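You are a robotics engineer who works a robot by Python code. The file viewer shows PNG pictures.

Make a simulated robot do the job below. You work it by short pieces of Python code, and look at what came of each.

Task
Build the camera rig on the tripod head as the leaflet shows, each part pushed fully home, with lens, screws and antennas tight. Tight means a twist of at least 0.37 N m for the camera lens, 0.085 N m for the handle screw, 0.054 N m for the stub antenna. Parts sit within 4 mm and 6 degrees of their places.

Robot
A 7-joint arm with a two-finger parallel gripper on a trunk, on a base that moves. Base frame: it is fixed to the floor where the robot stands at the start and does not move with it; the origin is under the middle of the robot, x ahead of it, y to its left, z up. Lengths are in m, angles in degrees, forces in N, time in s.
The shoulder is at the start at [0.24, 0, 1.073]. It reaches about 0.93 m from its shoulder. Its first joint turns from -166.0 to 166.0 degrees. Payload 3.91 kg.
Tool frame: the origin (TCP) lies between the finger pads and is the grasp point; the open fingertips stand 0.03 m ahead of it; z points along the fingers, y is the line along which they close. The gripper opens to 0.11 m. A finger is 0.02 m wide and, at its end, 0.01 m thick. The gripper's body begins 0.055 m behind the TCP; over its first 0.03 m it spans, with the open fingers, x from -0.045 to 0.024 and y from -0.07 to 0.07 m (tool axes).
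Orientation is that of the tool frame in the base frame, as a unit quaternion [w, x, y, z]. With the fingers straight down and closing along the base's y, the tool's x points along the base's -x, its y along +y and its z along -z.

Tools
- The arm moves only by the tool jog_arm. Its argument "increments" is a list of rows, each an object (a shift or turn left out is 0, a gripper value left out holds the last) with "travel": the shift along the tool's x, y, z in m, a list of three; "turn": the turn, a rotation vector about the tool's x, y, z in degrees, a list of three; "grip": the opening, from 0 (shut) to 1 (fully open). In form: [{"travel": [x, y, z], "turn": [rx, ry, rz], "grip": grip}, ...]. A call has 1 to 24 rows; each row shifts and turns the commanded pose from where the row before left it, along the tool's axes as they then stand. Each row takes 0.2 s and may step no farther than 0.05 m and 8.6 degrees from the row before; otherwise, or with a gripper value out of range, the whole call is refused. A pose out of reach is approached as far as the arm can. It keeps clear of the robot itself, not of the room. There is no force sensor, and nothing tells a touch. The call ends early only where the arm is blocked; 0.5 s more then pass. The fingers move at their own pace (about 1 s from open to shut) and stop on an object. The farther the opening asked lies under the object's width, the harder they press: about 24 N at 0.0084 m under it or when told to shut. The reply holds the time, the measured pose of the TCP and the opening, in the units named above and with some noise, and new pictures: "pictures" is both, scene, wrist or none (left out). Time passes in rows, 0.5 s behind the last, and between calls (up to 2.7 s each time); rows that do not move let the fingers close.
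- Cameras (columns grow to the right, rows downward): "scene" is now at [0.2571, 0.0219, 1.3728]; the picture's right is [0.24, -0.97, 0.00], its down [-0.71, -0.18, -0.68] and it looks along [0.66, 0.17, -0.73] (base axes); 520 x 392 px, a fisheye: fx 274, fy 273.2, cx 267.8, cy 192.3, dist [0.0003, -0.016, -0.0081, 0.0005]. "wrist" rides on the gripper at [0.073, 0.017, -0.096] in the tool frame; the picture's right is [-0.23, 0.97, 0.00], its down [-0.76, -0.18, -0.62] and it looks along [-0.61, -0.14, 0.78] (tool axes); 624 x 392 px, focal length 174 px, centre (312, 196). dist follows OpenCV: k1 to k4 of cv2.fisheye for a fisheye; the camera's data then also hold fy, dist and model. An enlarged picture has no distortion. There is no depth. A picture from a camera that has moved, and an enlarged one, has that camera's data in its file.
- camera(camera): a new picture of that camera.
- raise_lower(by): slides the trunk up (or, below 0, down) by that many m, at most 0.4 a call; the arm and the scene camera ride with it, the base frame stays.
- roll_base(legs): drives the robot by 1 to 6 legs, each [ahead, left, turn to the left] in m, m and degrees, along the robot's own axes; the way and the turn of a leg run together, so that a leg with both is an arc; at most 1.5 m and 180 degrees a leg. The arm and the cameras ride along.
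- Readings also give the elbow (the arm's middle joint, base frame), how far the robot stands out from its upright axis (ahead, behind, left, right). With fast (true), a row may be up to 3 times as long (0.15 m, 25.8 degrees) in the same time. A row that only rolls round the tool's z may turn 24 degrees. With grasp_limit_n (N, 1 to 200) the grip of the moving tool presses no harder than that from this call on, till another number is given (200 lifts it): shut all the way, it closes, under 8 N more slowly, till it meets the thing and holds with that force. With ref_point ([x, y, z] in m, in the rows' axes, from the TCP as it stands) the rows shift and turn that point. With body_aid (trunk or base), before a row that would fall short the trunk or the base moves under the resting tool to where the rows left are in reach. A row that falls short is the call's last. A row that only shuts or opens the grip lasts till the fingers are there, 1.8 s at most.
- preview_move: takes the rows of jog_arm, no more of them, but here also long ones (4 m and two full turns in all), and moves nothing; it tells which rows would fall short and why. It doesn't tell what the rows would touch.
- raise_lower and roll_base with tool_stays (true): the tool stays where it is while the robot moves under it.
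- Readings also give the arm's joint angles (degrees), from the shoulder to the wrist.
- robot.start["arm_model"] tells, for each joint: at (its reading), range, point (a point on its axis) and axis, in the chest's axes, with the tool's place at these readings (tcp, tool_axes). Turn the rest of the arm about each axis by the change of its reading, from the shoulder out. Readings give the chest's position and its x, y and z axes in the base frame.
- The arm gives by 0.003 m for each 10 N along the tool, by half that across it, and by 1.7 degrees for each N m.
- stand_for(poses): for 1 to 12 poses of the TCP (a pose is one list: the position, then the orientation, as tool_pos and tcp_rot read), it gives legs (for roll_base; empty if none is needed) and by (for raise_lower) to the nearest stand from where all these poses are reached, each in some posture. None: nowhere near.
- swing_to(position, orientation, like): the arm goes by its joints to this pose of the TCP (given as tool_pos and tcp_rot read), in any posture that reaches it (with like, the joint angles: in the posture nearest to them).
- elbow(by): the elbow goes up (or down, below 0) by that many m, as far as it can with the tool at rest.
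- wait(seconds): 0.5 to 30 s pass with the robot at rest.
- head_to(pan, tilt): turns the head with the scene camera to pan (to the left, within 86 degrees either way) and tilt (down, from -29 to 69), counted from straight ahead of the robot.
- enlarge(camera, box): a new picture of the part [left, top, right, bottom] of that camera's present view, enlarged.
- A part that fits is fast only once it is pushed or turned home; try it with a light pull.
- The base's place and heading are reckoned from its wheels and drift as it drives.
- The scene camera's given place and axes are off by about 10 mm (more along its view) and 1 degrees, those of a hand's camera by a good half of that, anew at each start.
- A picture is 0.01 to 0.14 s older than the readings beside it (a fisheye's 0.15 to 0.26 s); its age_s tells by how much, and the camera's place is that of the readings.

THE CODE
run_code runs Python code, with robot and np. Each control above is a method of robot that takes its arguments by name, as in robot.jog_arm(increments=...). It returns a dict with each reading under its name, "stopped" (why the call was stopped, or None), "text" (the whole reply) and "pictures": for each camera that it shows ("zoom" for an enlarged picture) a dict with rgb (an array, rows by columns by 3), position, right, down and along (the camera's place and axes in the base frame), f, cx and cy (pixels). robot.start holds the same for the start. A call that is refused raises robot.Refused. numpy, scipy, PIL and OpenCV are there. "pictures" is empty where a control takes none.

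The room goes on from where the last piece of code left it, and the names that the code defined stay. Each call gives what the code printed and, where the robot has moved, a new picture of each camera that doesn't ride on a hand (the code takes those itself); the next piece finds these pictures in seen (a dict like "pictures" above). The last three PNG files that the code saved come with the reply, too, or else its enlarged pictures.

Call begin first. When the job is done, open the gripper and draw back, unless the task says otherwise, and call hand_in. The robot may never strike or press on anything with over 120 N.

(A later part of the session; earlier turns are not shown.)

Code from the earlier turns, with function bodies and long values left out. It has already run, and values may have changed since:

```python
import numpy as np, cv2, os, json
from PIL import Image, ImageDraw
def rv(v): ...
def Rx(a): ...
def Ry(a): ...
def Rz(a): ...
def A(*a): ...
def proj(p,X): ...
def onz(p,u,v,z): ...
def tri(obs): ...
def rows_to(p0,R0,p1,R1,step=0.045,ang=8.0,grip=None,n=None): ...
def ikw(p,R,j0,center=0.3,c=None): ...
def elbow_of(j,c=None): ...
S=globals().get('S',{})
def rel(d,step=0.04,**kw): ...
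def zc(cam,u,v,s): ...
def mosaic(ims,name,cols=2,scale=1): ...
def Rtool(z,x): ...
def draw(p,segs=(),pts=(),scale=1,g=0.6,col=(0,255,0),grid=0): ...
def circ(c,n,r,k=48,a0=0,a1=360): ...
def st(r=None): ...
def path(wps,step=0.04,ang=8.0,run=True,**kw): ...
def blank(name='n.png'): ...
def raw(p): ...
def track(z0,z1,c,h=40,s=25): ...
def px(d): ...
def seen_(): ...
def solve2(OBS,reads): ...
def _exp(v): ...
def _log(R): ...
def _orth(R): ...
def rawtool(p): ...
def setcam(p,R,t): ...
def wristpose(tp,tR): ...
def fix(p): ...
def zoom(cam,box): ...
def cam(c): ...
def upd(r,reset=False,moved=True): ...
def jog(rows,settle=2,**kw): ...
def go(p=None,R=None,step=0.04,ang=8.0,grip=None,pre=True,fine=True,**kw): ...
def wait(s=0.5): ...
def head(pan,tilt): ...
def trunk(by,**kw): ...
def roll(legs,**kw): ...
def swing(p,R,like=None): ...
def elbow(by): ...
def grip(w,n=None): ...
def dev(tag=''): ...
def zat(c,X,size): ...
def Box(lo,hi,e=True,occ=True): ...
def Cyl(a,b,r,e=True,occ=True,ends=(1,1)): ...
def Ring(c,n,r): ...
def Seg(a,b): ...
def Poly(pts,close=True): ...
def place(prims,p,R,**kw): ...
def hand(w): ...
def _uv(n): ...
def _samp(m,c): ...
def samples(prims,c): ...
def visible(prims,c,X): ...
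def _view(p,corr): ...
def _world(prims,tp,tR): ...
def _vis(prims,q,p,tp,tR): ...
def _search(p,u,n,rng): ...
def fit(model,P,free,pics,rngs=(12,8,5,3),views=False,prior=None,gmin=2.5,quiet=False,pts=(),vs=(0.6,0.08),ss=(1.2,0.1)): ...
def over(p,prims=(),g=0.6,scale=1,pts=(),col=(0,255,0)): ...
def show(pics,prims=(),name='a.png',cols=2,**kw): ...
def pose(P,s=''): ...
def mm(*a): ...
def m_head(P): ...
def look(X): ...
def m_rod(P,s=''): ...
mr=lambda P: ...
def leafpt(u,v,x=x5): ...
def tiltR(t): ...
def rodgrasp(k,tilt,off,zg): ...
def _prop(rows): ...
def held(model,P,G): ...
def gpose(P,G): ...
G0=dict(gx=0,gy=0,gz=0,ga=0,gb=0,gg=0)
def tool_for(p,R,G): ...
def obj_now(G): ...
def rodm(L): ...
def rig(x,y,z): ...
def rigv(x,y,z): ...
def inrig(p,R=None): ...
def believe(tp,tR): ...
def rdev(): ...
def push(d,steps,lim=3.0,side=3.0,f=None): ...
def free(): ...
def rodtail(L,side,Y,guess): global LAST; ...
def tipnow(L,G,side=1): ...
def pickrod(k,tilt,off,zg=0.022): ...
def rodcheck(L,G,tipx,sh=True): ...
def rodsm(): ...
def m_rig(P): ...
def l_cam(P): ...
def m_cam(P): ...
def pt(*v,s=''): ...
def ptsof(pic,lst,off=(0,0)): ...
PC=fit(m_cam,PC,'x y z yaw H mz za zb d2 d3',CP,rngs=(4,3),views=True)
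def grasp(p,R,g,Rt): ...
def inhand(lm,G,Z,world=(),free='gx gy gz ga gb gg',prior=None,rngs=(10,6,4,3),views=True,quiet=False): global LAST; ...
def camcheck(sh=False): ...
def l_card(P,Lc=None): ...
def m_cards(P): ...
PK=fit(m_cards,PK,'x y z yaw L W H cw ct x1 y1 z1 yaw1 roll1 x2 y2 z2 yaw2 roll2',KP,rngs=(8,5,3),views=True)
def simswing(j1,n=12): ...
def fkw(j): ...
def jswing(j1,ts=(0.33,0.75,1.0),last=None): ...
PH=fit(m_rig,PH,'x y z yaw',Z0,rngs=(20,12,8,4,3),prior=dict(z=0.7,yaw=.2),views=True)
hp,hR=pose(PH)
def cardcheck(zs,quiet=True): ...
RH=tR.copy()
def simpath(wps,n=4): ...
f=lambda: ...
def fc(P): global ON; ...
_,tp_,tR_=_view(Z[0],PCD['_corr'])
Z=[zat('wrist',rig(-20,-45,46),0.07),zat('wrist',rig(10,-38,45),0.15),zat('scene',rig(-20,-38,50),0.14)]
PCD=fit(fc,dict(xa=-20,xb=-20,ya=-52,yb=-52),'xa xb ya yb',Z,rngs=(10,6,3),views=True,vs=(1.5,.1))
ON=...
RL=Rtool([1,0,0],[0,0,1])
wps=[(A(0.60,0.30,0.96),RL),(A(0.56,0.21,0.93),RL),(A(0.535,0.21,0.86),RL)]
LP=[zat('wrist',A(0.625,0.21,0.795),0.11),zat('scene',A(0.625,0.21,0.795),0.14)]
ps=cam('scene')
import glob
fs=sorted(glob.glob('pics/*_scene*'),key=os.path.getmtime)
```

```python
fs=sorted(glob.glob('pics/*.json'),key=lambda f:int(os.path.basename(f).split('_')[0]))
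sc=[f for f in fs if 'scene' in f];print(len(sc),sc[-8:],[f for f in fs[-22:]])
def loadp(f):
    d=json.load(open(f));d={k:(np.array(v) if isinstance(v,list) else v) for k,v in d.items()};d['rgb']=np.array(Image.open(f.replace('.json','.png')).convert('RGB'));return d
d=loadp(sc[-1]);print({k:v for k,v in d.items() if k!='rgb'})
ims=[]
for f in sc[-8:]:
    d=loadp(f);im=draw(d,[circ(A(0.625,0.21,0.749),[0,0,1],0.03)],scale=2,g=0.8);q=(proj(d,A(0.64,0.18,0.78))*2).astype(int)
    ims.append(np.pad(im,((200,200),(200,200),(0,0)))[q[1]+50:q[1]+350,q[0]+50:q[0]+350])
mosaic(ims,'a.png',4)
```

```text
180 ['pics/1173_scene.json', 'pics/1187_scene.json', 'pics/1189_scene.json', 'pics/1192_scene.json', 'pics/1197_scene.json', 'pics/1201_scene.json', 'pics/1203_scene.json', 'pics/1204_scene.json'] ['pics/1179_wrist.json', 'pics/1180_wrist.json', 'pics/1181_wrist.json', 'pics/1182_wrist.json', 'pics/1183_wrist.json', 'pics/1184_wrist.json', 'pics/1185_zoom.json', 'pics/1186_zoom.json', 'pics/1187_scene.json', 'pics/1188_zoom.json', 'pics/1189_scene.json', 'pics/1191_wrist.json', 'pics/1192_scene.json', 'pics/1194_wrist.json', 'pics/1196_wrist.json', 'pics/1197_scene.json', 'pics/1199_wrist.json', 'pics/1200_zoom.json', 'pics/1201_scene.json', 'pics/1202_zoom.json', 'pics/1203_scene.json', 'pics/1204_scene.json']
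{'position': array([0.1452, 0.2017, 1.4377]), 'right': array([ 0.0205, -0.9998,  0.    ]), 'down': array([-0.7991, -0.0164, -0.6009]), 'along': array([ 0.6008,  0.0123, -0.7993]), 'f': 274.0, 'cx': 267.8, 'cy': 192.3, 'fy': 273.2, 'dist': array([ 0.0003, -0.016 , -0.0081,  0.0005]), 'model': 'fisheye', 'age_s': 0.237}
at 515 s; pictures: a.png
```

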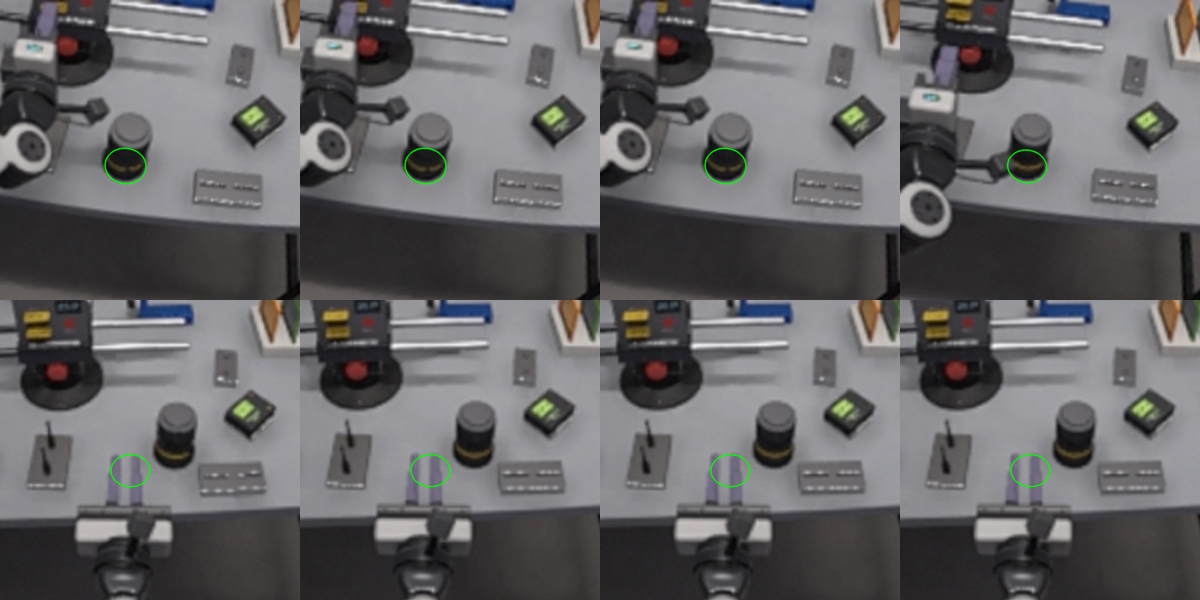

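```python
grip(0.085)
RL=Rz(-30)@Rtool([1,0,0],[0,0,1])
lc=A(0.667,0.134,0.749)
wps=[(lc-RL[:,2]*0.10+A(0,0,0.115),RL)]
simpath(wps,1);print(path(wps,run=False));path(wps);st()
LP=[zat('wrist',lc+A(0,0,0.045),0.11),zat('scene',lc+A(0,0,0.045),0.12)]
show(LP,scale=1.4,g=0.5)
```

```text
[-98.  58. 127. 124.  84. -13.  52.] 0.0 [0.12 0.5  0.94]
every row is in reach
t 517.6 p [0.5801 0.1841 0.863 ] z [ 0.866 -0.499 -0.004] y [-0.499 -0.866 -0.002] w 0.085 j [-101   55  127  124   82   -8   57] elb [0.1  0.48 0.92]
at 518 s; pictures: scene, a.png
```

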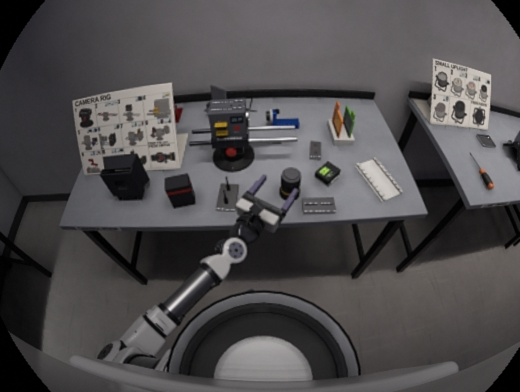

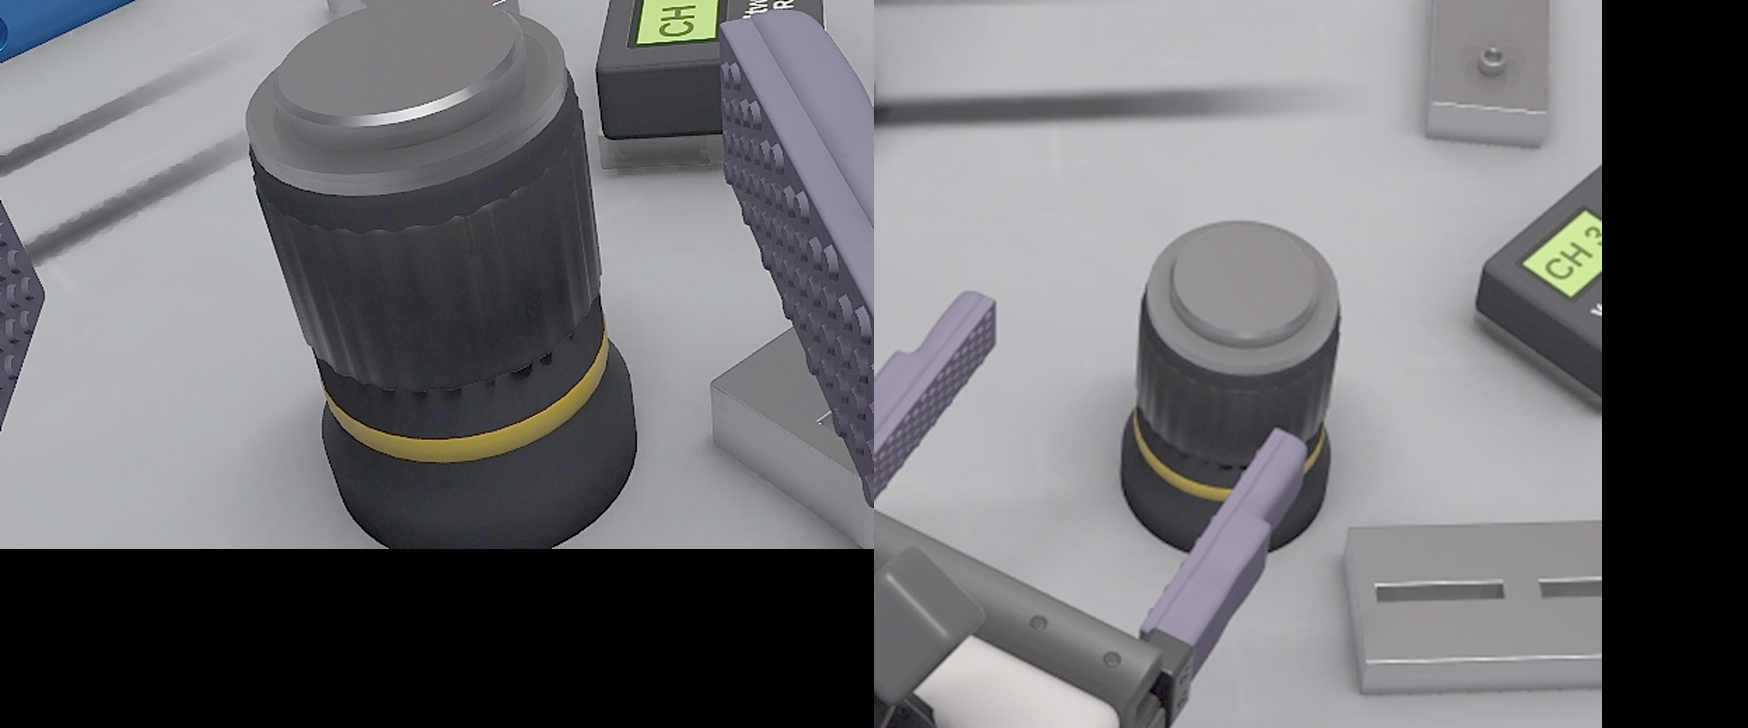

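```python
mod=r'''
def l_lens(P):
    z=lambda k:mm(0,0,P[k]);k=1e-3
    return [Cyl(mm(0,0,0),z('z0'),P['r0']*k,ends=(1,0)),Cyl(z('z0'),z('z4'),P['r1']*k-0.0003,e=False),Cyl(z('z1'),z('z2'),P['r1']*k),Cyl(z('z6'),z('z7'),P['r2']*k,ends=(0,0)),Cyl(z('z3'),z('z4'),P['r3']*k),Cyl(z('z4'),z('z5'),P['r4']*k,ends=(1,1))]
def m_lens(P): return place(l_lens(P),*pose(P))
'''
open('models.py','a').write(mod);exec(mod)
a,s_=LP;k=1.4
PL=dict(x=667,y=134,z=749.3,r0=33,z0=10,r1=29.5,z1=24,z2=28,r2=30,z6=40,z7=72,r3=29,z3=79,z4=82,r4=21.5,z5=88)
print(tri([(a,397/k,56/k),(s_,(1245-874)/k,275/k)]))
X=tri([(a,397/k,56/k),(s_,(1245-874)/k,275/k)])[0];PL.update(x=X[0]*1000,y=X[1]*1000)
dz=X[2]*1000-749.3-PL['z5']
for n in('z3','z4','z5','z7'): PL[n]+=dz
PL=fit(m_lens,PL,'x y r0 r1 z1 z2 r2 r3 z3 z4 r4 z5',LP,rngs=(16,12,8,5,3))
PL=fit(m_lens,PL,'x y r0 r1 z1 z2 r2 r3 z3 z4 r4 z5',LP,rngs=(5,3),views=True)
show(LP,m_lens(PL),g=0.5)
```

```text
(array([0.659 , 0.1354, 0.8456]), [0.17, 0.17])
fit n 600 med 0.39 inl 0.82 | x=660.16(0.24) y=135.26(0.10) r0=32.90(0.10) r1=29.17(0.11) z1=26.81(0.42) z2=26.81(0.42) r2=29.71(0.10) r3=28.56(0.08) z3=87.17(0.28) z4=87.15(0.27) r4=21.63(0.13) z5=95.53(0.25)
fit n 601 med 1.71 inl 0.46 | x=658.26(0.96) y=136.15(0.66) r0=32.60(0.15) r1=28.79(0.14) z1=28.71(0.93) z2=28.71(0.92) r2=29.43(0.14) r3=28.30(0.13) z3=88.51(0.70) z4=88.53(0.69) r4=21.48(0.14) z5=96.79(0.67)
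   ('s', 15, 290) [-0.12  0.22 -0.18  0.04  0.01  0.01]
   ('v', 290) [ 0.03 -0.05  0.11  0.    0.   -0.  ]
at 518 s; pictures: a.png
```

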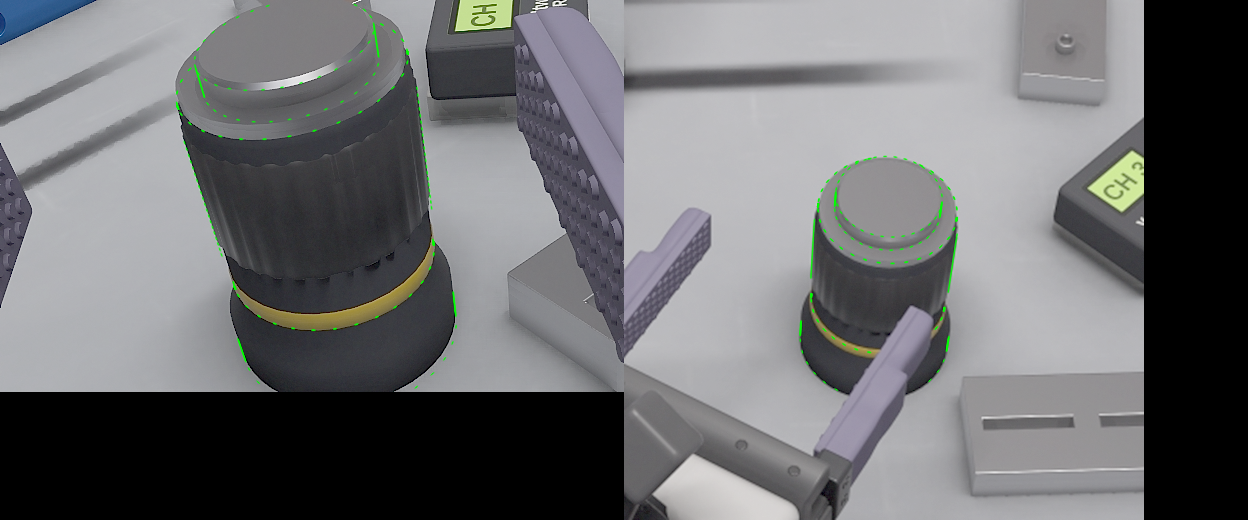

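```python
mod=r'''
def l_lens(P):
    z=lambda k:mm(0,0,P[k]);k=1e-3
    return [Cyl(mm(0,0,0),z('z0'),P['r0']*k,ends=(1,0)),Cyl(z('z0'),z('z4'),P['r1']*k-0.0009,e=False),Cyl(z('z1'),z('z2'),P['r1']*k),Cyl(z('z6'),z('z7'),P['r2']*k,ends=(0,0)),Cyl(z('z3'),z('z4'),P['r3']*k),Cyl(z('z4'),mm(0,0,P['z5']-1),P['r4']*k,ends=(0,1)),Ring(z('z5'),[0,0,1],P['r4']*k-.001)]
'''
open('models.py','a').write(mod);exec(mod)
PL.update(x=660.1,y=135.3,z1=26.8,z2=31,z3=87,z4=90,z5=97,z6=44,z7=78,r0=32.9,r1=29.2,r2=29.7,r3=28.6,r4=21.6)
PL=fit(m_lens,PL,'x y r0 r1 z1 z2 r2 r3 z3 z4 r4 z5',LP,rngs=(4,3,2),views=True)
show(LP[:1],m_lens(PL),g=0.5,scale=1.5)
lp=pose(PL)[0]
for yaw in(0,-15,-30):
    R=Rz(yaw)@Rtool([1,0,0],[0,0,1]);print(yaw)
    simpath([(lp+A(0,0,0.07)-R[:,2]*0.09,R),(lp+A(0,0,0.066)-R[:,2]*0.018,R),(lp+A(0,0,0.2)-R[:,2]*0.018,R)],1)
```

```text
fit n 603 med 0.3 inl 0.91 | x=659.14(0.97) y=135.68(0.67) r0=32.71(0.15) r1=28.69(0.15) z1=26.91(0.98) z2=32.48(1.09) r2=29.57(0.14) r3=28.29(0.14) z3=87.33(0.75) z4=89.74(0.83) r4=21.57(0.13) z5=96.99(0.70)
   ('s', 15, 290) [ 0.32  0.08  0.49  0.01 -0.04  0.01]
   ('v', 290) [-0.08 -0.02 -0.31 -0.01  0.01 -0.  ]
0
[-86.  45. 139. 123.  64. -60.  86.] 0.0 [0.17 0.44 0.87]
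[-76.  43. 125. 114.  59. -55.  85.] 0.0 [0.22 0.42 0.87]
[-72.  48. 112. 130.  38. -62. 105.] 0.0 [0.24 0.44 0.89]
-15
[-95.  52. 137. 123.  69. -36.  75.] 0.0 [0.13 0.47 0.9 ]
[-83.  47. 125. 113.  63. -34.  78.] 0.0 [0.19 0.44 0.88]
[-77.  59. 114. 130.  34. -44.  95.] 0.0 [0.23 0.49 0.95]
-30
[-95.  57. 131. 118. 100. -18.  38.] 0.0 [0.13 0.49 0.93]
[-88.  46. 121. 110.  92. -10.  49.] 0.0 [0.17 0.45 0.88]
[-78.  69. 114. 126.  44. -24.  76.] 0.0 [0.23 0.52 1.  ]
at 518 s; pictures: a.png
```

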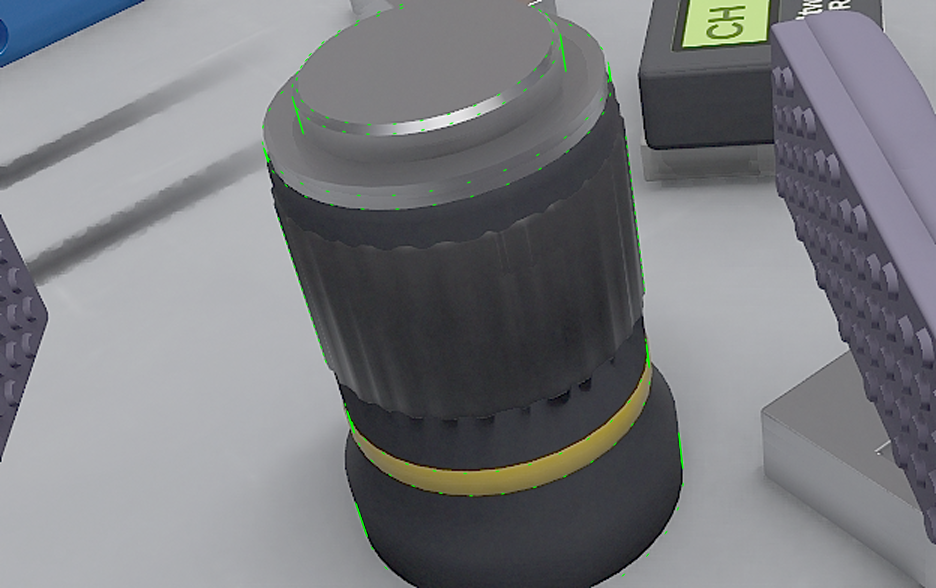

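```python
R=Rz(-15)@Rtool([1,0,0],[0,0,1])
path([(lp+A(0,0,0.11)-R[:,2]*0.09,R),(lp+A(0,0,0.072)-R[:,2]*0.075,R)],step=0.02);st()
Z=[zat('wrist',lp+A(0,0,0.06),0.12),zat('scene',lp+A(0,0,0.045),0.14)]
PL=fit(m_lens,PL,'x y',Z,rngs=(10,6,3),views=True);lp=pose(PL)[0]
_,tp_,tR_=_view(Z[0],PL['_corr']);believe(tp_,tR_)
gp=lp+A(0,0,0.066)-R[:,2]*0.014
go(gp+A(0,0,0.002)-R[:,2]*0.02,R,step=0.01);go(gp,R,step=0.01);st()
G=(S['R'].T@(lp-S['p']),S['R'].T@Rz(-15));print(G)
print(grip(0));dev()
rel([0,0,0.02],step=0.007);dev();rel([0,0,0.11],step=0.025);st()
c,_=obj_now(G)
Z=[zat('wrist',c+A(0,0,0.075),0.09),zat('scene',c+A(0,0,0.05),0.13)]
G2,_,_=inhand(l_lens(PL),G,Z,free='gx gy gz gb gg',prior=dict(gx=1,gy=.7,gz=1,gb=1,gg=.4));show(*LAST)
```

```text
t 519.2 p [0.5876 0.1542 0.8215] z [ 0.966 -0.26   0.002] y [-0.26  -0.966  0.004] w 0.085 j [-92  51 134 122  67 -36  76] elb [0.15 0.46 0.9 ] 
fit n 664 med 0.38 inl 0.84 | x=658.64(0.64) y=135.55(0.58)
   ('s', 15, 291) [ 0.15 -0.01  0.54  0.   -0.03  0.  ]
   ('v', 291) [-0.04  0.    0.96 -0.04 -0.01 -0.  ]
t 521.4 p [0.6451 0.139  0.8153] z [ 0.966 -0.26  -0.001] y [-0.26  -0.966 -0.001] w 0.085 j [-82  46 125 113  62 -33  79] elb [0.19 0.44 0.88] 
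(array([-0.066 , -0.0001,  0.0141]), array([[ 0.001 , -0.0009,  1.    ],
       [-0.0013, -1.    , -0.0009],
       [ 1.    , -0.0013, -0.001 ]]))
0.0578
 dev mm [-0.1 -0.2  0.1] rot [ 0.01  0.05 -0.04] w 0.0578
 dev mm [-0.9  1.2 -0.7] rot [ 0.07  0.14 -0.05] w 0.0578
t 525.4 p [0.6437 0.1389 0.945 ] z [ 0.965 -0.262 -0.004] y [-0.262 -0.965  0.   ] w 0.0578 j [-76  60 114 130  35 -44  94] elb [0.24 0.49 0.96] 
fit n 430 med 0.58 inl 0.8 | gx=-0.92(0.17) gy=0.05(0.08) gz=0.93(0.23) gb=0.01(0.24) gg=0.04(0.12)
   ('s', 15, 295) [ 1.87 -0.19  0.77 -0.01 -0.05  0.  ]
   ('v', 295) [-0.17  0.02 -0.07 -0.   -0.01 -0.  ]
part (array([ 183.47, -172.73,    7.34]), array([-0.12,  0.1 , 71.27]))
at 525 s; pictures: scene, a.png
```

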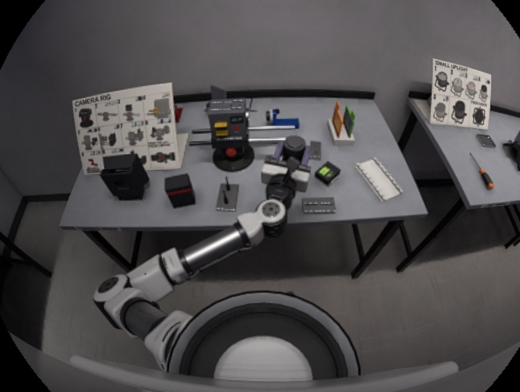

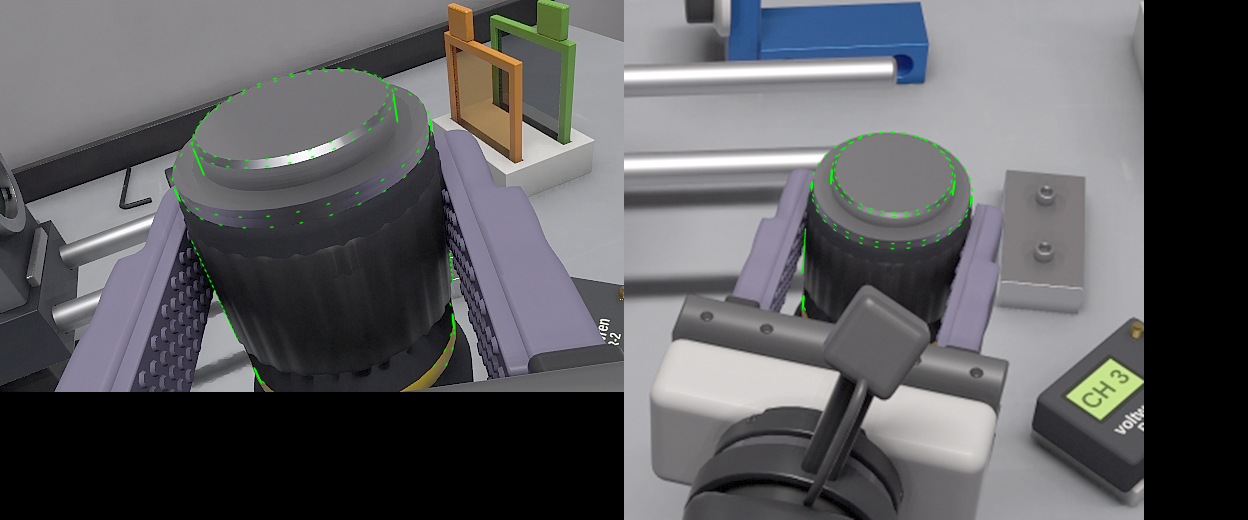

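```python
P=fit(lambda P:held(l_lens(P),P,G),dict(PL,**G0),'gx gy gz gb gg r1 r2 r3 r4 z3 z4 z5',Z+[zat('wrist',c+A(0,0,0.04),0.13)],rngs=(6,4,3),views=True,prior=dict(gx=.7,gy=.5,gz=.7,gb=.5,gg=.3,z5=.5,r1=.3,r2=.3,r3=.3,r4=.15),ss=(2,.1))
PL.update({k:P[k] for k in 'r1 r2 r3 r4 z3 z4 z5'.split()});G=gpose(P,G);print(G)
show(Z[:1],held(l_lens(PL),G0,G))
def lens_tool(th,X=86.,zg=None,mz=None):
    """tool pose round the lens axis: th=0 straight down, th<0 from the robot's side"""
    R=hR@Rx(-th)@Rtool([0,0,-1],[-1,0,0]);zg=0.0145 if zg is None else zg
    return rig(X,-0.2,PC['mz'] if mz is None else mz)-R[:,2]*zg,R
for bx in(0.0,0.06,0.10):
    c_=(S['r']['chest position']+A(bx+0.1087,0,0),np.eye(3));print(bx)
    j=A(-70,70,115,120,20,-60,0)
    for th in(-80,-60,-30,0,20,40):
        p,R=lens_tool(th);j,e=ikw(p,R,j,center=0.03,c=c_);print('  ',th,j.round(0),round(e,4),elbow_of(j,c_).round(2))
```

```text
fit n 698 med 0.33 inl 0.86 | gx=-0.48(0.40) gy=0.05(0.07) gz=0.67(0.35) gb=-0.04(0.21) gg=0.09(0.09) r1=28.87(0.13) r2=29.52(0.12) r3=27.81(0.10) r4=21.51(0.09) z3=86.67(0.42) z4=90.58(0.39) z5=96.63(0.37)
   ('s', 15, 295) [ 1.38 -0.09  1.37 -0.01 -0.05  0.  ]
   ('v', 295) [-0.12  0.01 -0.12 -0.   -0.01 -0.  ]
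(array([-0.0665, -0.0002,  0.0147]), array([[ 0.0004,  0.0008,  1.    ],
       [-0.0013, -1.    ,  0.0008],
       [ 1.    , -0.0013, -0.0004]]))
0.0
   -80 [-72.  67. 109. 122.  19. -58.   3.] 0.0 [0.37 0.5  1.  ]
   -60 [-68.  76. 101. 122. -16. -63.  15.] 0.0 [0.4  0.51 1.05]
   -30 [-59.  86.  92. 109. -60. -73.  33.] 0.0 [0.46 0.49 1.12]
   0 [-46.  90.  91.  83. -90. -89.  49.] 0.0 [0.52 0.43 1.15]
   20 [ -34.   92.   96.   59. -105. -103.   60.] 0.0 [0.56 0.37 1.15]
   40 [  -8.   88.  123.    9. -125. -115.   86.] 0.0512 [0.6  0.22 1.11]
0.06
   -80 [-80.  68. 115. 131.  23. -61.   3.] 0.0 [0.39 0.52 0.99]
   -60 [-75.  75. 104. 133. -12. -67.  14.] 0.0 [0.42 0.52 1.05]
   -30 [-66.  85.  93. 121. -58. -75.  28.] 0.0 [0.48 0.51 1.11]
   0 [-54.  91.  91.  98. -91. -88.  42.] 0.0 [0.54 0.47 1.15]
   20 [ -44.   94.   97.   79. -107. -100.   51.] 0.0 [0.58 0.42 1.16]
   40 [ -31.   94.  107.   56. -121. -114.   61.] 0.0 [0.63 0.36 1.16]
0.1
   -80 [-85.  68. 120. 138.  26. -63.   2.] 0.0 [0.4  0.52 1.  ]
   -60 [-80.  75. 107. 139. -10. -69.  13.] 0.0 [0.44 0.53 1.04]
   -30 [-70.  85.  93. 128. -57. -77.  25.] 0.0 [0.5  0.52 1.11]
   0 [-59.  91.  92. 107. -91. -88.  38.] 0.0 [0.56 0.49 1.15]
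   20 [ -49.   94.   97.   90. -108.  -98.   46.] 0.0 [0.6  0.45 1.17]
   40 [ -39.   95.  106.   70. -122. -110.   55.] 0.0 [0.64 0.4  1.17]
at 525 s; pictures: a.png
```

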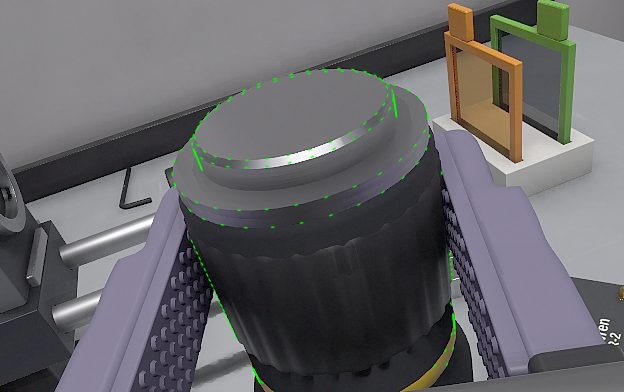

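```python
rel([0,0,0.05]);roll([[0.168,0,0]]);st()
p,R=lens_tool(-60,X=150)
wps=[(p+A(0,0,0.04),R)];simpath(wps,2);path(wps);st()
if S['r']['elbow'][2]<1.05: elbow(0.1);st()
look(rig(70,0,50))
go(*lens_tool(-60,X=120),step=0.02);st()
Z0=[zat('wrist',rig(30,0,60),0.15),zat('scene',rig(30,0,40),0.24)]
PH=fit(m_rig,PH,'x y z yaw',Z0,rngs=(20,12,8,4,3),prior=dict(z=0.7,yaw=.2),views=True);hp,hR=pose(PH)
show(Z0,m_rig(PH)+held(l_lens(PL),G0,G))
```

```text
None []
base [0.0602, 0.2011, 0.1]
t 529.1 p [0.8125 0.1398 0.9936] z [ 0.964 -0.264 -0.004] y [-0.264 -0.964 -0.001] w 0.0578 j [-74  66 109 134  26 -48  96] elb [0.42 0.5  0.99] 
[-72.  42.  98. 136.  14. -67.  82.] 0.0 [0.41 0.42 0.87]
[-56.  26.  70. 134.  -0. -87.  62.] 0.0 [0.42 0.32 0.83]
t 532.6 p [0.8139 0.1786 0.9704] z [ 0.864  0.056 -0.5  ] y [0.498 0.032 0.866] w 0.0578 j [-60  30  74 134  -2 -87  58] elb [0.43 0.35 0.84] 
t 534.4 p [0.8133 0.1787 0.9711] z [ 0.865  0.056 -0.499] y [0.498 0.032 0.866] w 0.0578 j [-65  55  89 135 -10 -84  32] elb [0.46 0.46 0.94] 
t 537.8 p [0.8135 0.2085 0.9299] z [ 0.865  0.056 -0.499] y [0.498 0.032 0.867] w 0.0578 j [-73  53  96 133  -8 -76  33] elb [0.42 0.47 0.93] 
fit n 1484 med 0.46 inl 0.86 | x=818.19(0.60) y=328.36(0.56) z=869.66(0.44) yaw=-86.43(0.10)
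   ('s', 17, 301) [-0.3   0.04  1.21  0.05 -0.03 -0.02]
   ('v', 301) [ 0.07 -0.01  0.36 -0.   -0.    0.03]
at 538 s; pictures: scene, a.png
```

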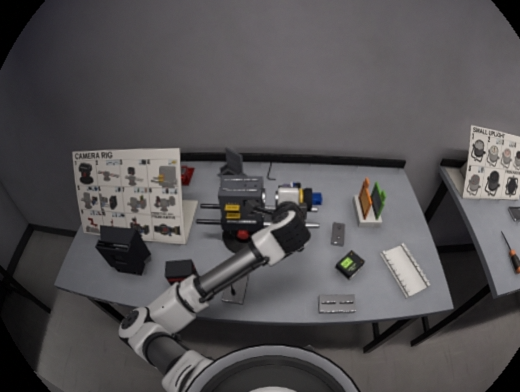

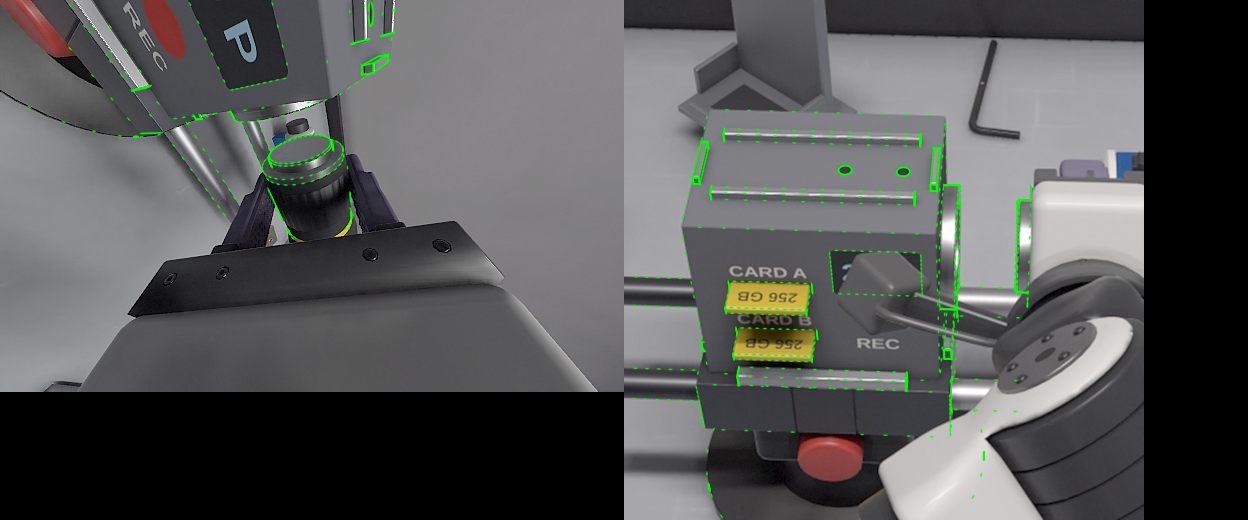

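```python
elbow(0.15);st()
def m_on(): return place(l_cam(PC),mm(0,-.2,0),np.eye(3))+place(l_card(PK),mm(-19.8,-52.2,30.2),Rx(90))+place(l_card(PK),mm(-19.8,-52.2,62.1),Rx(90))
def lensviews():
    return [zc('wrist',300,125,130),zc('wrist',300,70,230),zat('scene',rig(65,0,50),0.12),zat('scene',rig(20,0,40),0.22)]
Z=lensviews()
go(*lens_tool(-15,X=120),step=0.02);st();Z2=lensviews()
def f(P):
    global ON;ON=place(l_cam(dict(PC,mz=P['mz'],H=P['H'],mr=P['mr'],ml=P['ml'])),mm(P['cx'],P['cy'],0),np.eye(3))+m_on()[-2:];return m_rig(PH)+held(l_lens(PL),P,G)
P=fit(f,dict(G0,mz=51.8,H=99.7,mr=PC['mr'],ml=7,cx=0,cy=-.2),'mz H mr ml cx cy gx gy gz gb gg',Z+Z2,rngs=(10,6,4,3),views=True,prior=dict(gx=.3,gy=.2,gz=.35,gb=.2,gg=.1))
show([Z[0],Z2[0],Z2[1],Z2[2]],f(P))
```

```text
t 539.7 p [0.8135 0.2085 0.9299] z [ 0.865  0.056 -0.499] y [0.498 0.032 0.867] w 0.0578 j [-67  80 106 133 -12 -71   5] elb [0.47 0.51 1.07] 
t 542.3 p [0.8216 0.2088 0.9354] z [ 0.257  0.016 -0.966] y [0.964 0.059 0.258] w 0.0578 j [-56  91  93 111 -77 -80  30] elb [0.53 0.48 1.15] 
fit n 4695 med 0.47 inl 0.84 | mz=52.16(0.16) H=99.97(0.12) mr=28.81(0.08) ml=7.15(0.06) cx=0.03(0.08) cy=-0.31(0.12) gx=-0.16(0.06) gy=-0.05(0.05) gz=0.29(0.15) gb=0.01(0.12) gg=-0.03(0.08)
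   ('s', 17, 302) [-0.37 -0.11  1.6   0.09 -0.02 -0.05]
   ('s', 17, 304) [-0.58  0.12  1.89  0.03 -0.02 -0.03]
   ('v', 302) [ 0.3  -0.27 -0.04  0.01 -0.   -0.01]
   ('v', 304) [-0.02 -0.07  0.42  0.03 -0.07 -0.04]
at 542 s; pictures: scene, a.png
```

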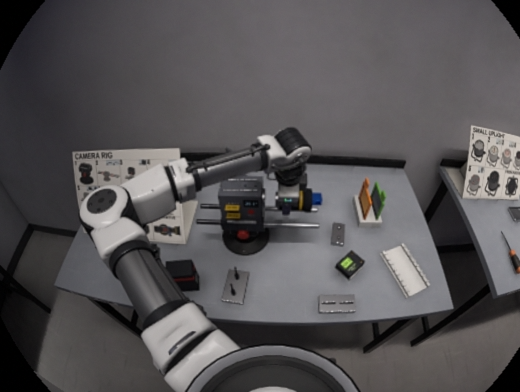

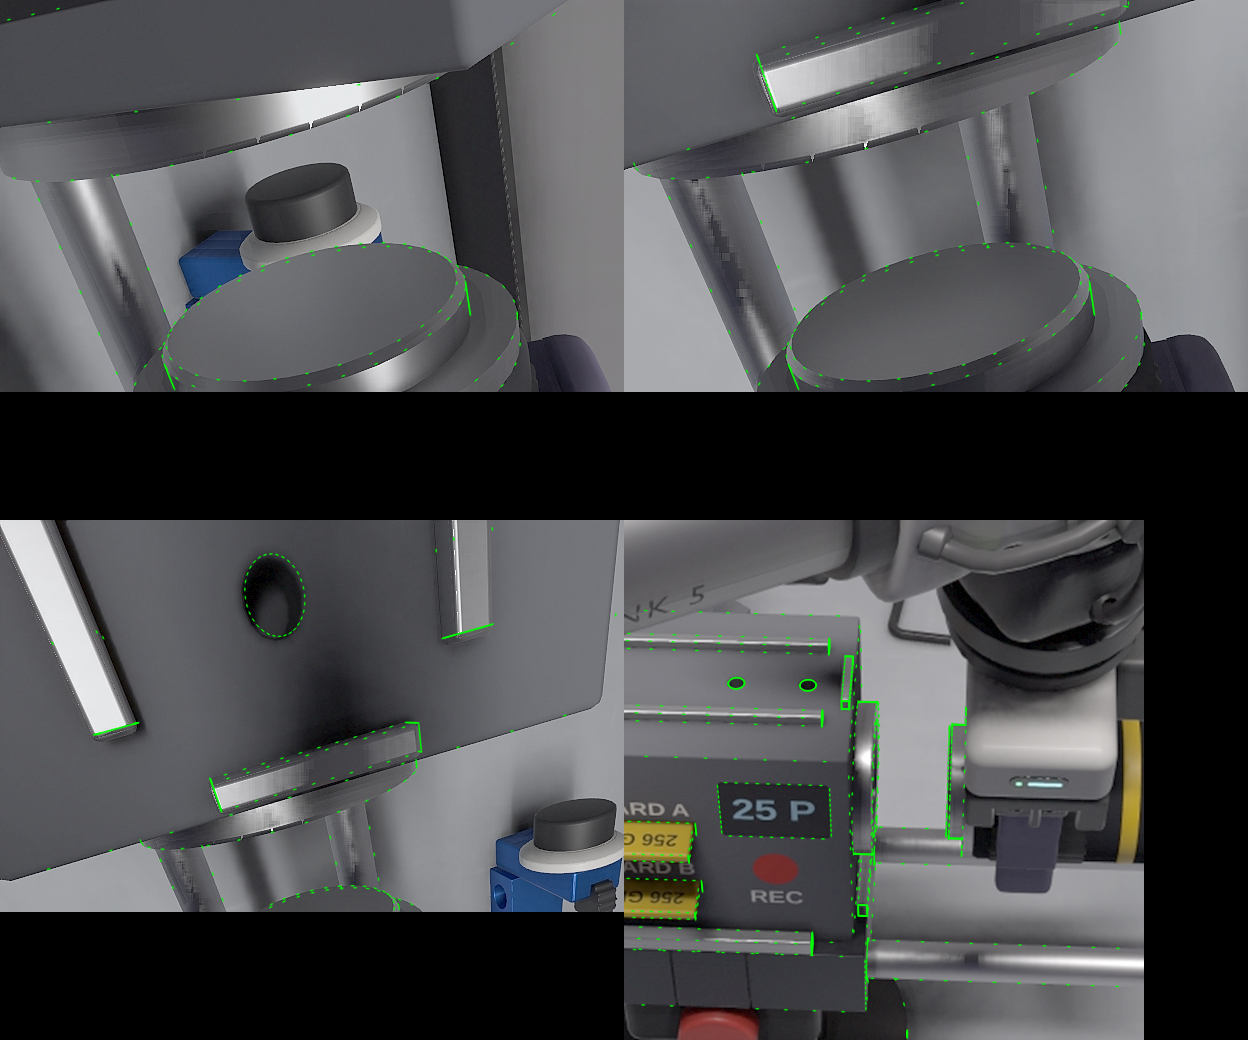

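```python
PC.update(mz=52.05,H=99.95,mr=28.85,ml=7.1);ON=m_on();G=gpose(P,G);print(G[0])
ZG=float(G[0][2])
def lenscheck(free_=''):
    Z=[zc('wrist',300,125,160),zc('wrist',300,70,300),zat('scene',rig(50,0,50),0.2)]
    G2,tp,tR=inhand(l_lens(PL),G,Z,m_rig(PH),free=free_,prior=dict(gx=1,gy=.2,gz=.5),rngs=(12,7,4,3),quiet=True)
    R=tR@G2[1];tip=inrig(tp+tR@G2[0]+R@mm(0,0,96.6));return tip,np.degrees(hR.T@R[:,2])[1:].round(2),tp,tR
go(*lens_tool(-70,X=110,zg=ZG),step=0.02);go(*lens_tool(-70,X=95,zg=ZG),step=0.005);st()
e=lenscheck();print(e[:2]);believe(*e[2:]);S['contact']=True
go(*lens_tool(-70,X=94,zg=ZG),fine=False);e=lenscheck();print(e[:2])
show(LAST[0][:2],LAST[1])
```

```text
[-0.0667 -0.0002  0.015 ]
t 546.7 p [0.8098 0.2331 0.9265] z [ 0.938  0.059 -0.343] y [0.342 0.023 0.939] w 0.0578 j [-73  78 112 134   6 -66   0] elb [0.43 0.53 1.06] 
(array([64.62, -0.92, 51.82]), array([-0.08, -0.06]))
(array([64.58, -0.85, 51.88]), array([-0.04,  0.01]))
at 547 s; pictures: scene, a.png
```

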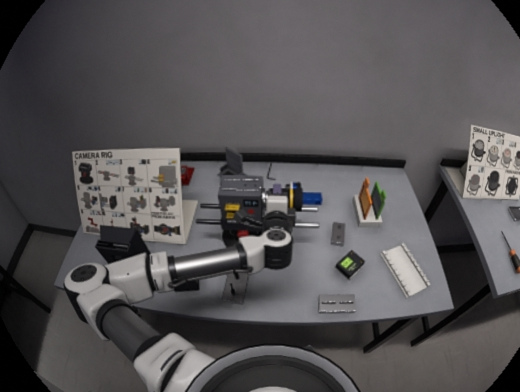

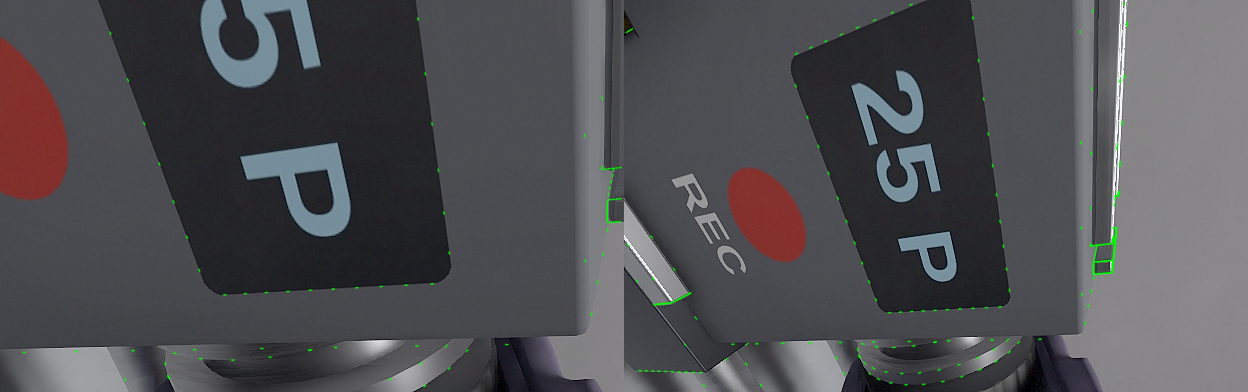

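```python
def inhand(lm,G,Z,world=(),free='gx gy gz ga gb gg',prior=None,rngs=(10,6,4,3),views=True,quiet=False,vs=None):
    f=lambda P:held(lm,P,G)+list(world)
    pr=dict(gx=1.5,gy=.4,gz=1.5,ga=.4,gb=1,gg=.4);pr.update(prior or {})
    if S['contact']:
        for z in Z:
            z['tool']=(S['mp'].copy(),S['mR'].copy())
            if z['cam']=='wrist': fix(z)
    PG=fit(f,G0,free,Z,rngs=rngs,views=views,prior=pr,ss=(2,0.1),quiet=quiet,vs=vs or ((1.5,0.1) if S['contact'] else (0.8,0.1)))
    _,tp,tR=_view(Z[0],PG['_corr']);G2=gpose(PG,G);global LAST;LAST=(Z,f(PG))
    if not quiet: print('part',inrig(tp+tR@G2[0],tR@G2[1]))
    return G2,tp,tR
f=lambda:lenscheck()[:2]+(round(float(inrig(S['p'])[0])-30,1),)
push([-1,0,0],[1.5,1.5,1.5,1.5,1.5,1.5,1.5,1.5],lim=2.6,f=f);show([LAST[0][2]],LAST[1])
```

```text
in 1.5 dev [-0.5 -0.4  0.8] rot [0.4  0.02 0.09] w 0.0578 (array([63.07, -0.73, 52.56]), array([-0.13,  0.  ]), 62.5)
  in 3.0 dev [-1.7  0.4 -0.9] rot [0.29 0.02 0.12] w 0.0578 (array([60.91, -0.37, 51.44]), array([-0.14,  0.04]), 61.0)
  in 4.5 dev [0.1 0.6 0.1] rot [0.34 0.02 0.06] w 0.0578 (array([59.9 , -0.09, 52.56]), array([-0.08,  0.04]), 59.5)
  in 6.0 dev [-0.1 -0.2 -0. ] rot [ 0.33 -0.    0.09] w 0.0578 (array([58.82, -0.19, 52.49]), array([-0.13, -0.02]), 58.0)
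  in 7.5 dev [ 0.1  0.3 -0.6] rot [0.28 0.09 0.09] w 0.0578 (array([57.12, -0.41, 52.05]), array([-0.13,  0.1 ]), 56.5)
  in 9.0 dev [ 1.5  0.3 -0.6] rot [0.28 0.09 0.08] w 0.0578 (array([57.05, -0.41, 52.06]), array([-0.11,  0.1 ]), 55.0)
  in 10.5 dev [ 3.   0.3 -0.6] rot [0.29 0.08 0.05] w 0.0578 (array([57.  , -0.42, 52.06]), array([-0.09,  0.08]), 53.5)
  stop: lag
at 552 s; pictures: scene, a.png
```

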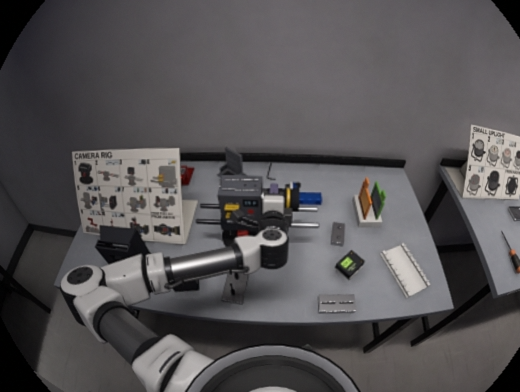

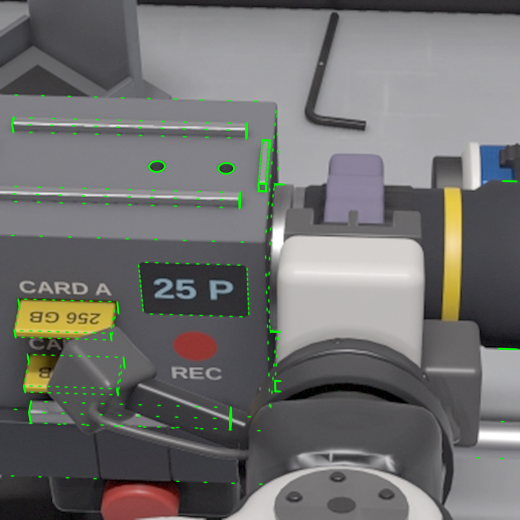

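```python
rel(rigv(1.8,0,0));print(rdev())
AX=(rig(0,-0.3,52.1),hR[:,0].copy())
def turn_about(P0,ax,deg,along=0.0,n=None):
    R=rv(ax*deg);p=P0+R@(S['p']-P0)+ax*along/1000
    n=n or max(1,int(np.ceil(abs(deg)/4)));rows=[];p0,R0=S['p'],S['R']
    for i in range(1,n+1):
        Ri=rv(ax*deg*i/n);p1=P0+Ri@(S['p']-P0)+ax*along/1000*i/n;R1=Ri@S['R'];rows+=rows_to(p0,R0,p1,R1,n=1);p0,R0=p1,R1
    jog(rows)
def theta(): z=hR.T@S['R'][:,2];return np.degrees(np.arctan2(-z[1],-z[2]))
LOG=[]
def lensturn(total,step=1.5,lim=0.9,pitch=0.0):
    S['contact']=True;out=[]
    for i in range(int(total/step)):
        turn_about(AX[0],-AX[1],step,along=pitch*step/360);e,r_=rdev();LOG.append((theta(),*e,*r_));out.append('%.0f:%.2f'%(theta(),r_[0]))
        if r_[0]>lim or np.abs(e).max()>3.5: print('stop');break
    print(' '.join(out));print(rdev(),lenscheck()[:2]);st()
lensturn(30,lim=1.0)
blank()
```

```text
(array([ 1.1549,  0.3248, -0.6324]), array([0.2865, 0.0839, 0.058 ]))
-68:-0.00 -67:0.44 -66:0.09 -64:0.18 -63:0.13 -61:0.19 -60:0.36 -58:0.19 -56:0.09 -55:0.23 -53:0.22 -52:0.25 -50:-0.06 -49:0.41 -47:0.36 -46:0.10 -44:0.20 -43:0.27 -41:0.24 -40:0.28
(array([ 0.6312,  0.1537, -0.6197]), array([0.2789, 0.1204, 0.0444])) (array([56.83, -0.28, 52.29]), array([-0.  ,  0.17]))
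t 567.2 p [0.8136 0.2426 0.9332] z [ 0.642  0.04  -0.766] y [0.765 0.048 0.643] w 0.0578 j [-67  94 101 127 -47 -64  14] elb [0.47 0.52 1.16]
at 567 s; pictures: scene, n.png
```

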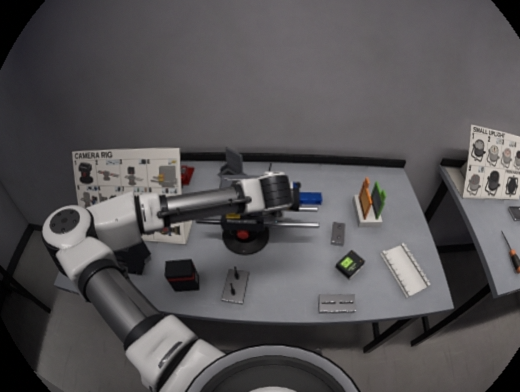

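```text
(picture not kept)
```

```python
lensturn(36,lim=0.95,pitch=1.5)
if rdev()[1][0]<0.95: lensturn(33,lim=0.95,pitch=1.5)
show([LAST[0][2]],LAST[1])
```

```text
-38:0.10 -37:0.44 -35:0.39 -34:0.35 -32:0.15 -31:0.10 -29:0.16 -28:0.09 -26:0.05 -25:0.27 -23:0.29 -22:0.29 -20:0.43 -19:0.35 -17:0.23 -16:0.35 -14:0.19 -13:0.29 -11:0.04 -10:0.28 -8:0.35 -7:0.53 -5:0.67 -4:0.60
(array([ 0.5972, -0.0587, -0.045 ]), array([ 0.6004,  0.0055, -0.0475])) (array([56.77, -0.35, 52.47]), array([0.06, 0.03]))
t 584.0 p [0.8221 0.2433 0.9366] z [ 0.07   0.004 -0.998] y [0.996 0.062 0.07 ] w 0.0578 j [-55  98  97 103 -92 -79  39] elb [0.53 0.47 1.19] 
stop
-2:0.37 -1:0.63 1:0.75 2:0.41 4:0.54 5:0.75 7:0.65 8:0.55 10:0.93 11:0.80 13:0.94 14:0.97
(array([1.4427, 0.9555, 0.1079]), array([ 0.9694, -0.009 ,  0.1643])) (array([56.52, -0.04, 52.49]), array([-0.12,  0.12]))
t 592.6 p [0.8268 0.2437 0.9362] z [-0.241 -0.015 -0.97 ] y [ 0.968  0.06  -0.242] w 0.0578 j [ -47   97   98   86 -106  -92   48] elb [0.57 0.44 1.18]
at 593 s; pictures: scene, a.png
```

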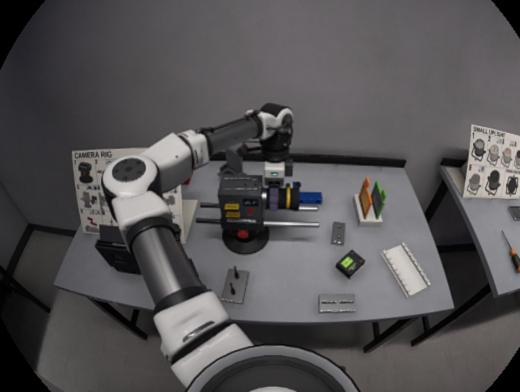

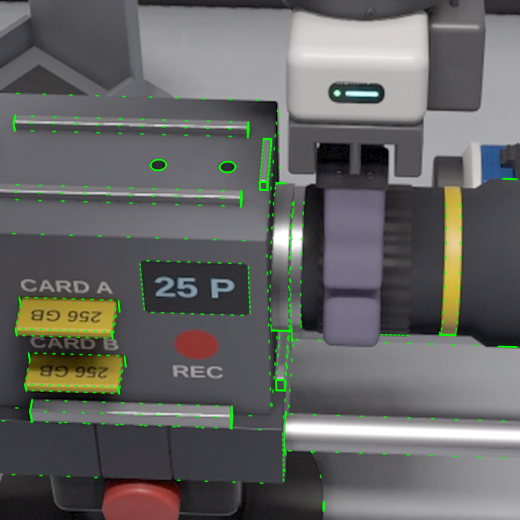

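```python
lensturn(14,step=1.0,lim=1.6,pitch=0)
blank()
```

```text
stop
15:1.20 16:0.73 17:0.88 18:0.93 19:1.09 20:1.10 21:1.15 22:1.51 23:2.01
(array([ 0.1804, -0.3351,  0.2547]), array([ 2.0125, -0.186 ,  0.0227])) (array([56.33,  0.29, 52.83]), array([ 0.06, -0.07]))
t 598.9 p [0.829  0.2438 0.9355] z [-0.39  -0.024 -0.921] y [ 0.919  0.057 -0.391] w 0.0578 j [ -43   95   98   78 -110  -99   52] elb [0.59 0.42 1.17]
at 599 s; pictures: scene, n.png
```

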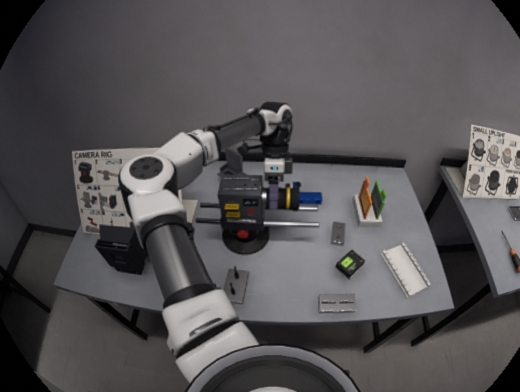

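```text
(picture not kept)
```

```python
turn_about(AX[0],-AX[1],-1.2);print(rdev())
grip(0.08);print(rdev())
rel(S['R'][:,2]*-0.004);print(rdev());rel(S['R'][:,2]*-0.004);print(rdev())
free();rel(S['R'][:,2]*-0.05+rigv(5,0,0),step=0.01)
go(rig(130,0,150),hR@Rtool([0,0,-1],[-1,0,0]));st()
RLENS=Ry(-90)   # lens z -> -X
Z=[zat('wrist',rig(75,0,60),0.08),zat('scene',rig(90,0,50),0.15)]
def f(P):
    global ON;ON=m_on()+place(l_lens(PL),mm(P['X'],P['Y'],P['Z']),RLENS);return m_rig(PH)
P=fit(f,dict(X=153,Y=-.2,Z=52),'X Y Z',Z,views=True,rngs=(10,6,3));show(Z,f(P))
```

```text
(array([ 0.2191, -0.044 ,  0.1392]), array([ 0.8381, -0.1297,  0.002 ]))
(array([-0.1434,  0.873 ,  0.8499]), array([ 0.366 ,  0.3692, -0.07  ]))
(array([-0.9847,  0.7978,  1.4057]), array([ 0.1873,  0.2984, -0.0449]))
(array([0.6068, 1.4011, 0.8219]), array([ 0.2666,  0.3166, -0.0581]))
t 605.9 p [0.8266 0.1987 1.0195] z [-0.001  0.    -1.   ] y [ 0.998  0.06  -0.001] w 0.0796 j [ -49  104   91   97 -104  -88   39] elb [0.56 0.44 1.24] 
fit n 1172 med 0.4 inl 0.82 | X=153.14(0.09) Y=-0.20(0.11) Z=52.13(0.22)
   ('s', 17, 388) [-0.16  0.02  1.42  0.03 -0.02 -0.01]
   ('v', 388) [-0.42  0.18  0.41  0.05 -0.01  0.03]
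at 606 s; pictures: scene, a.png
```

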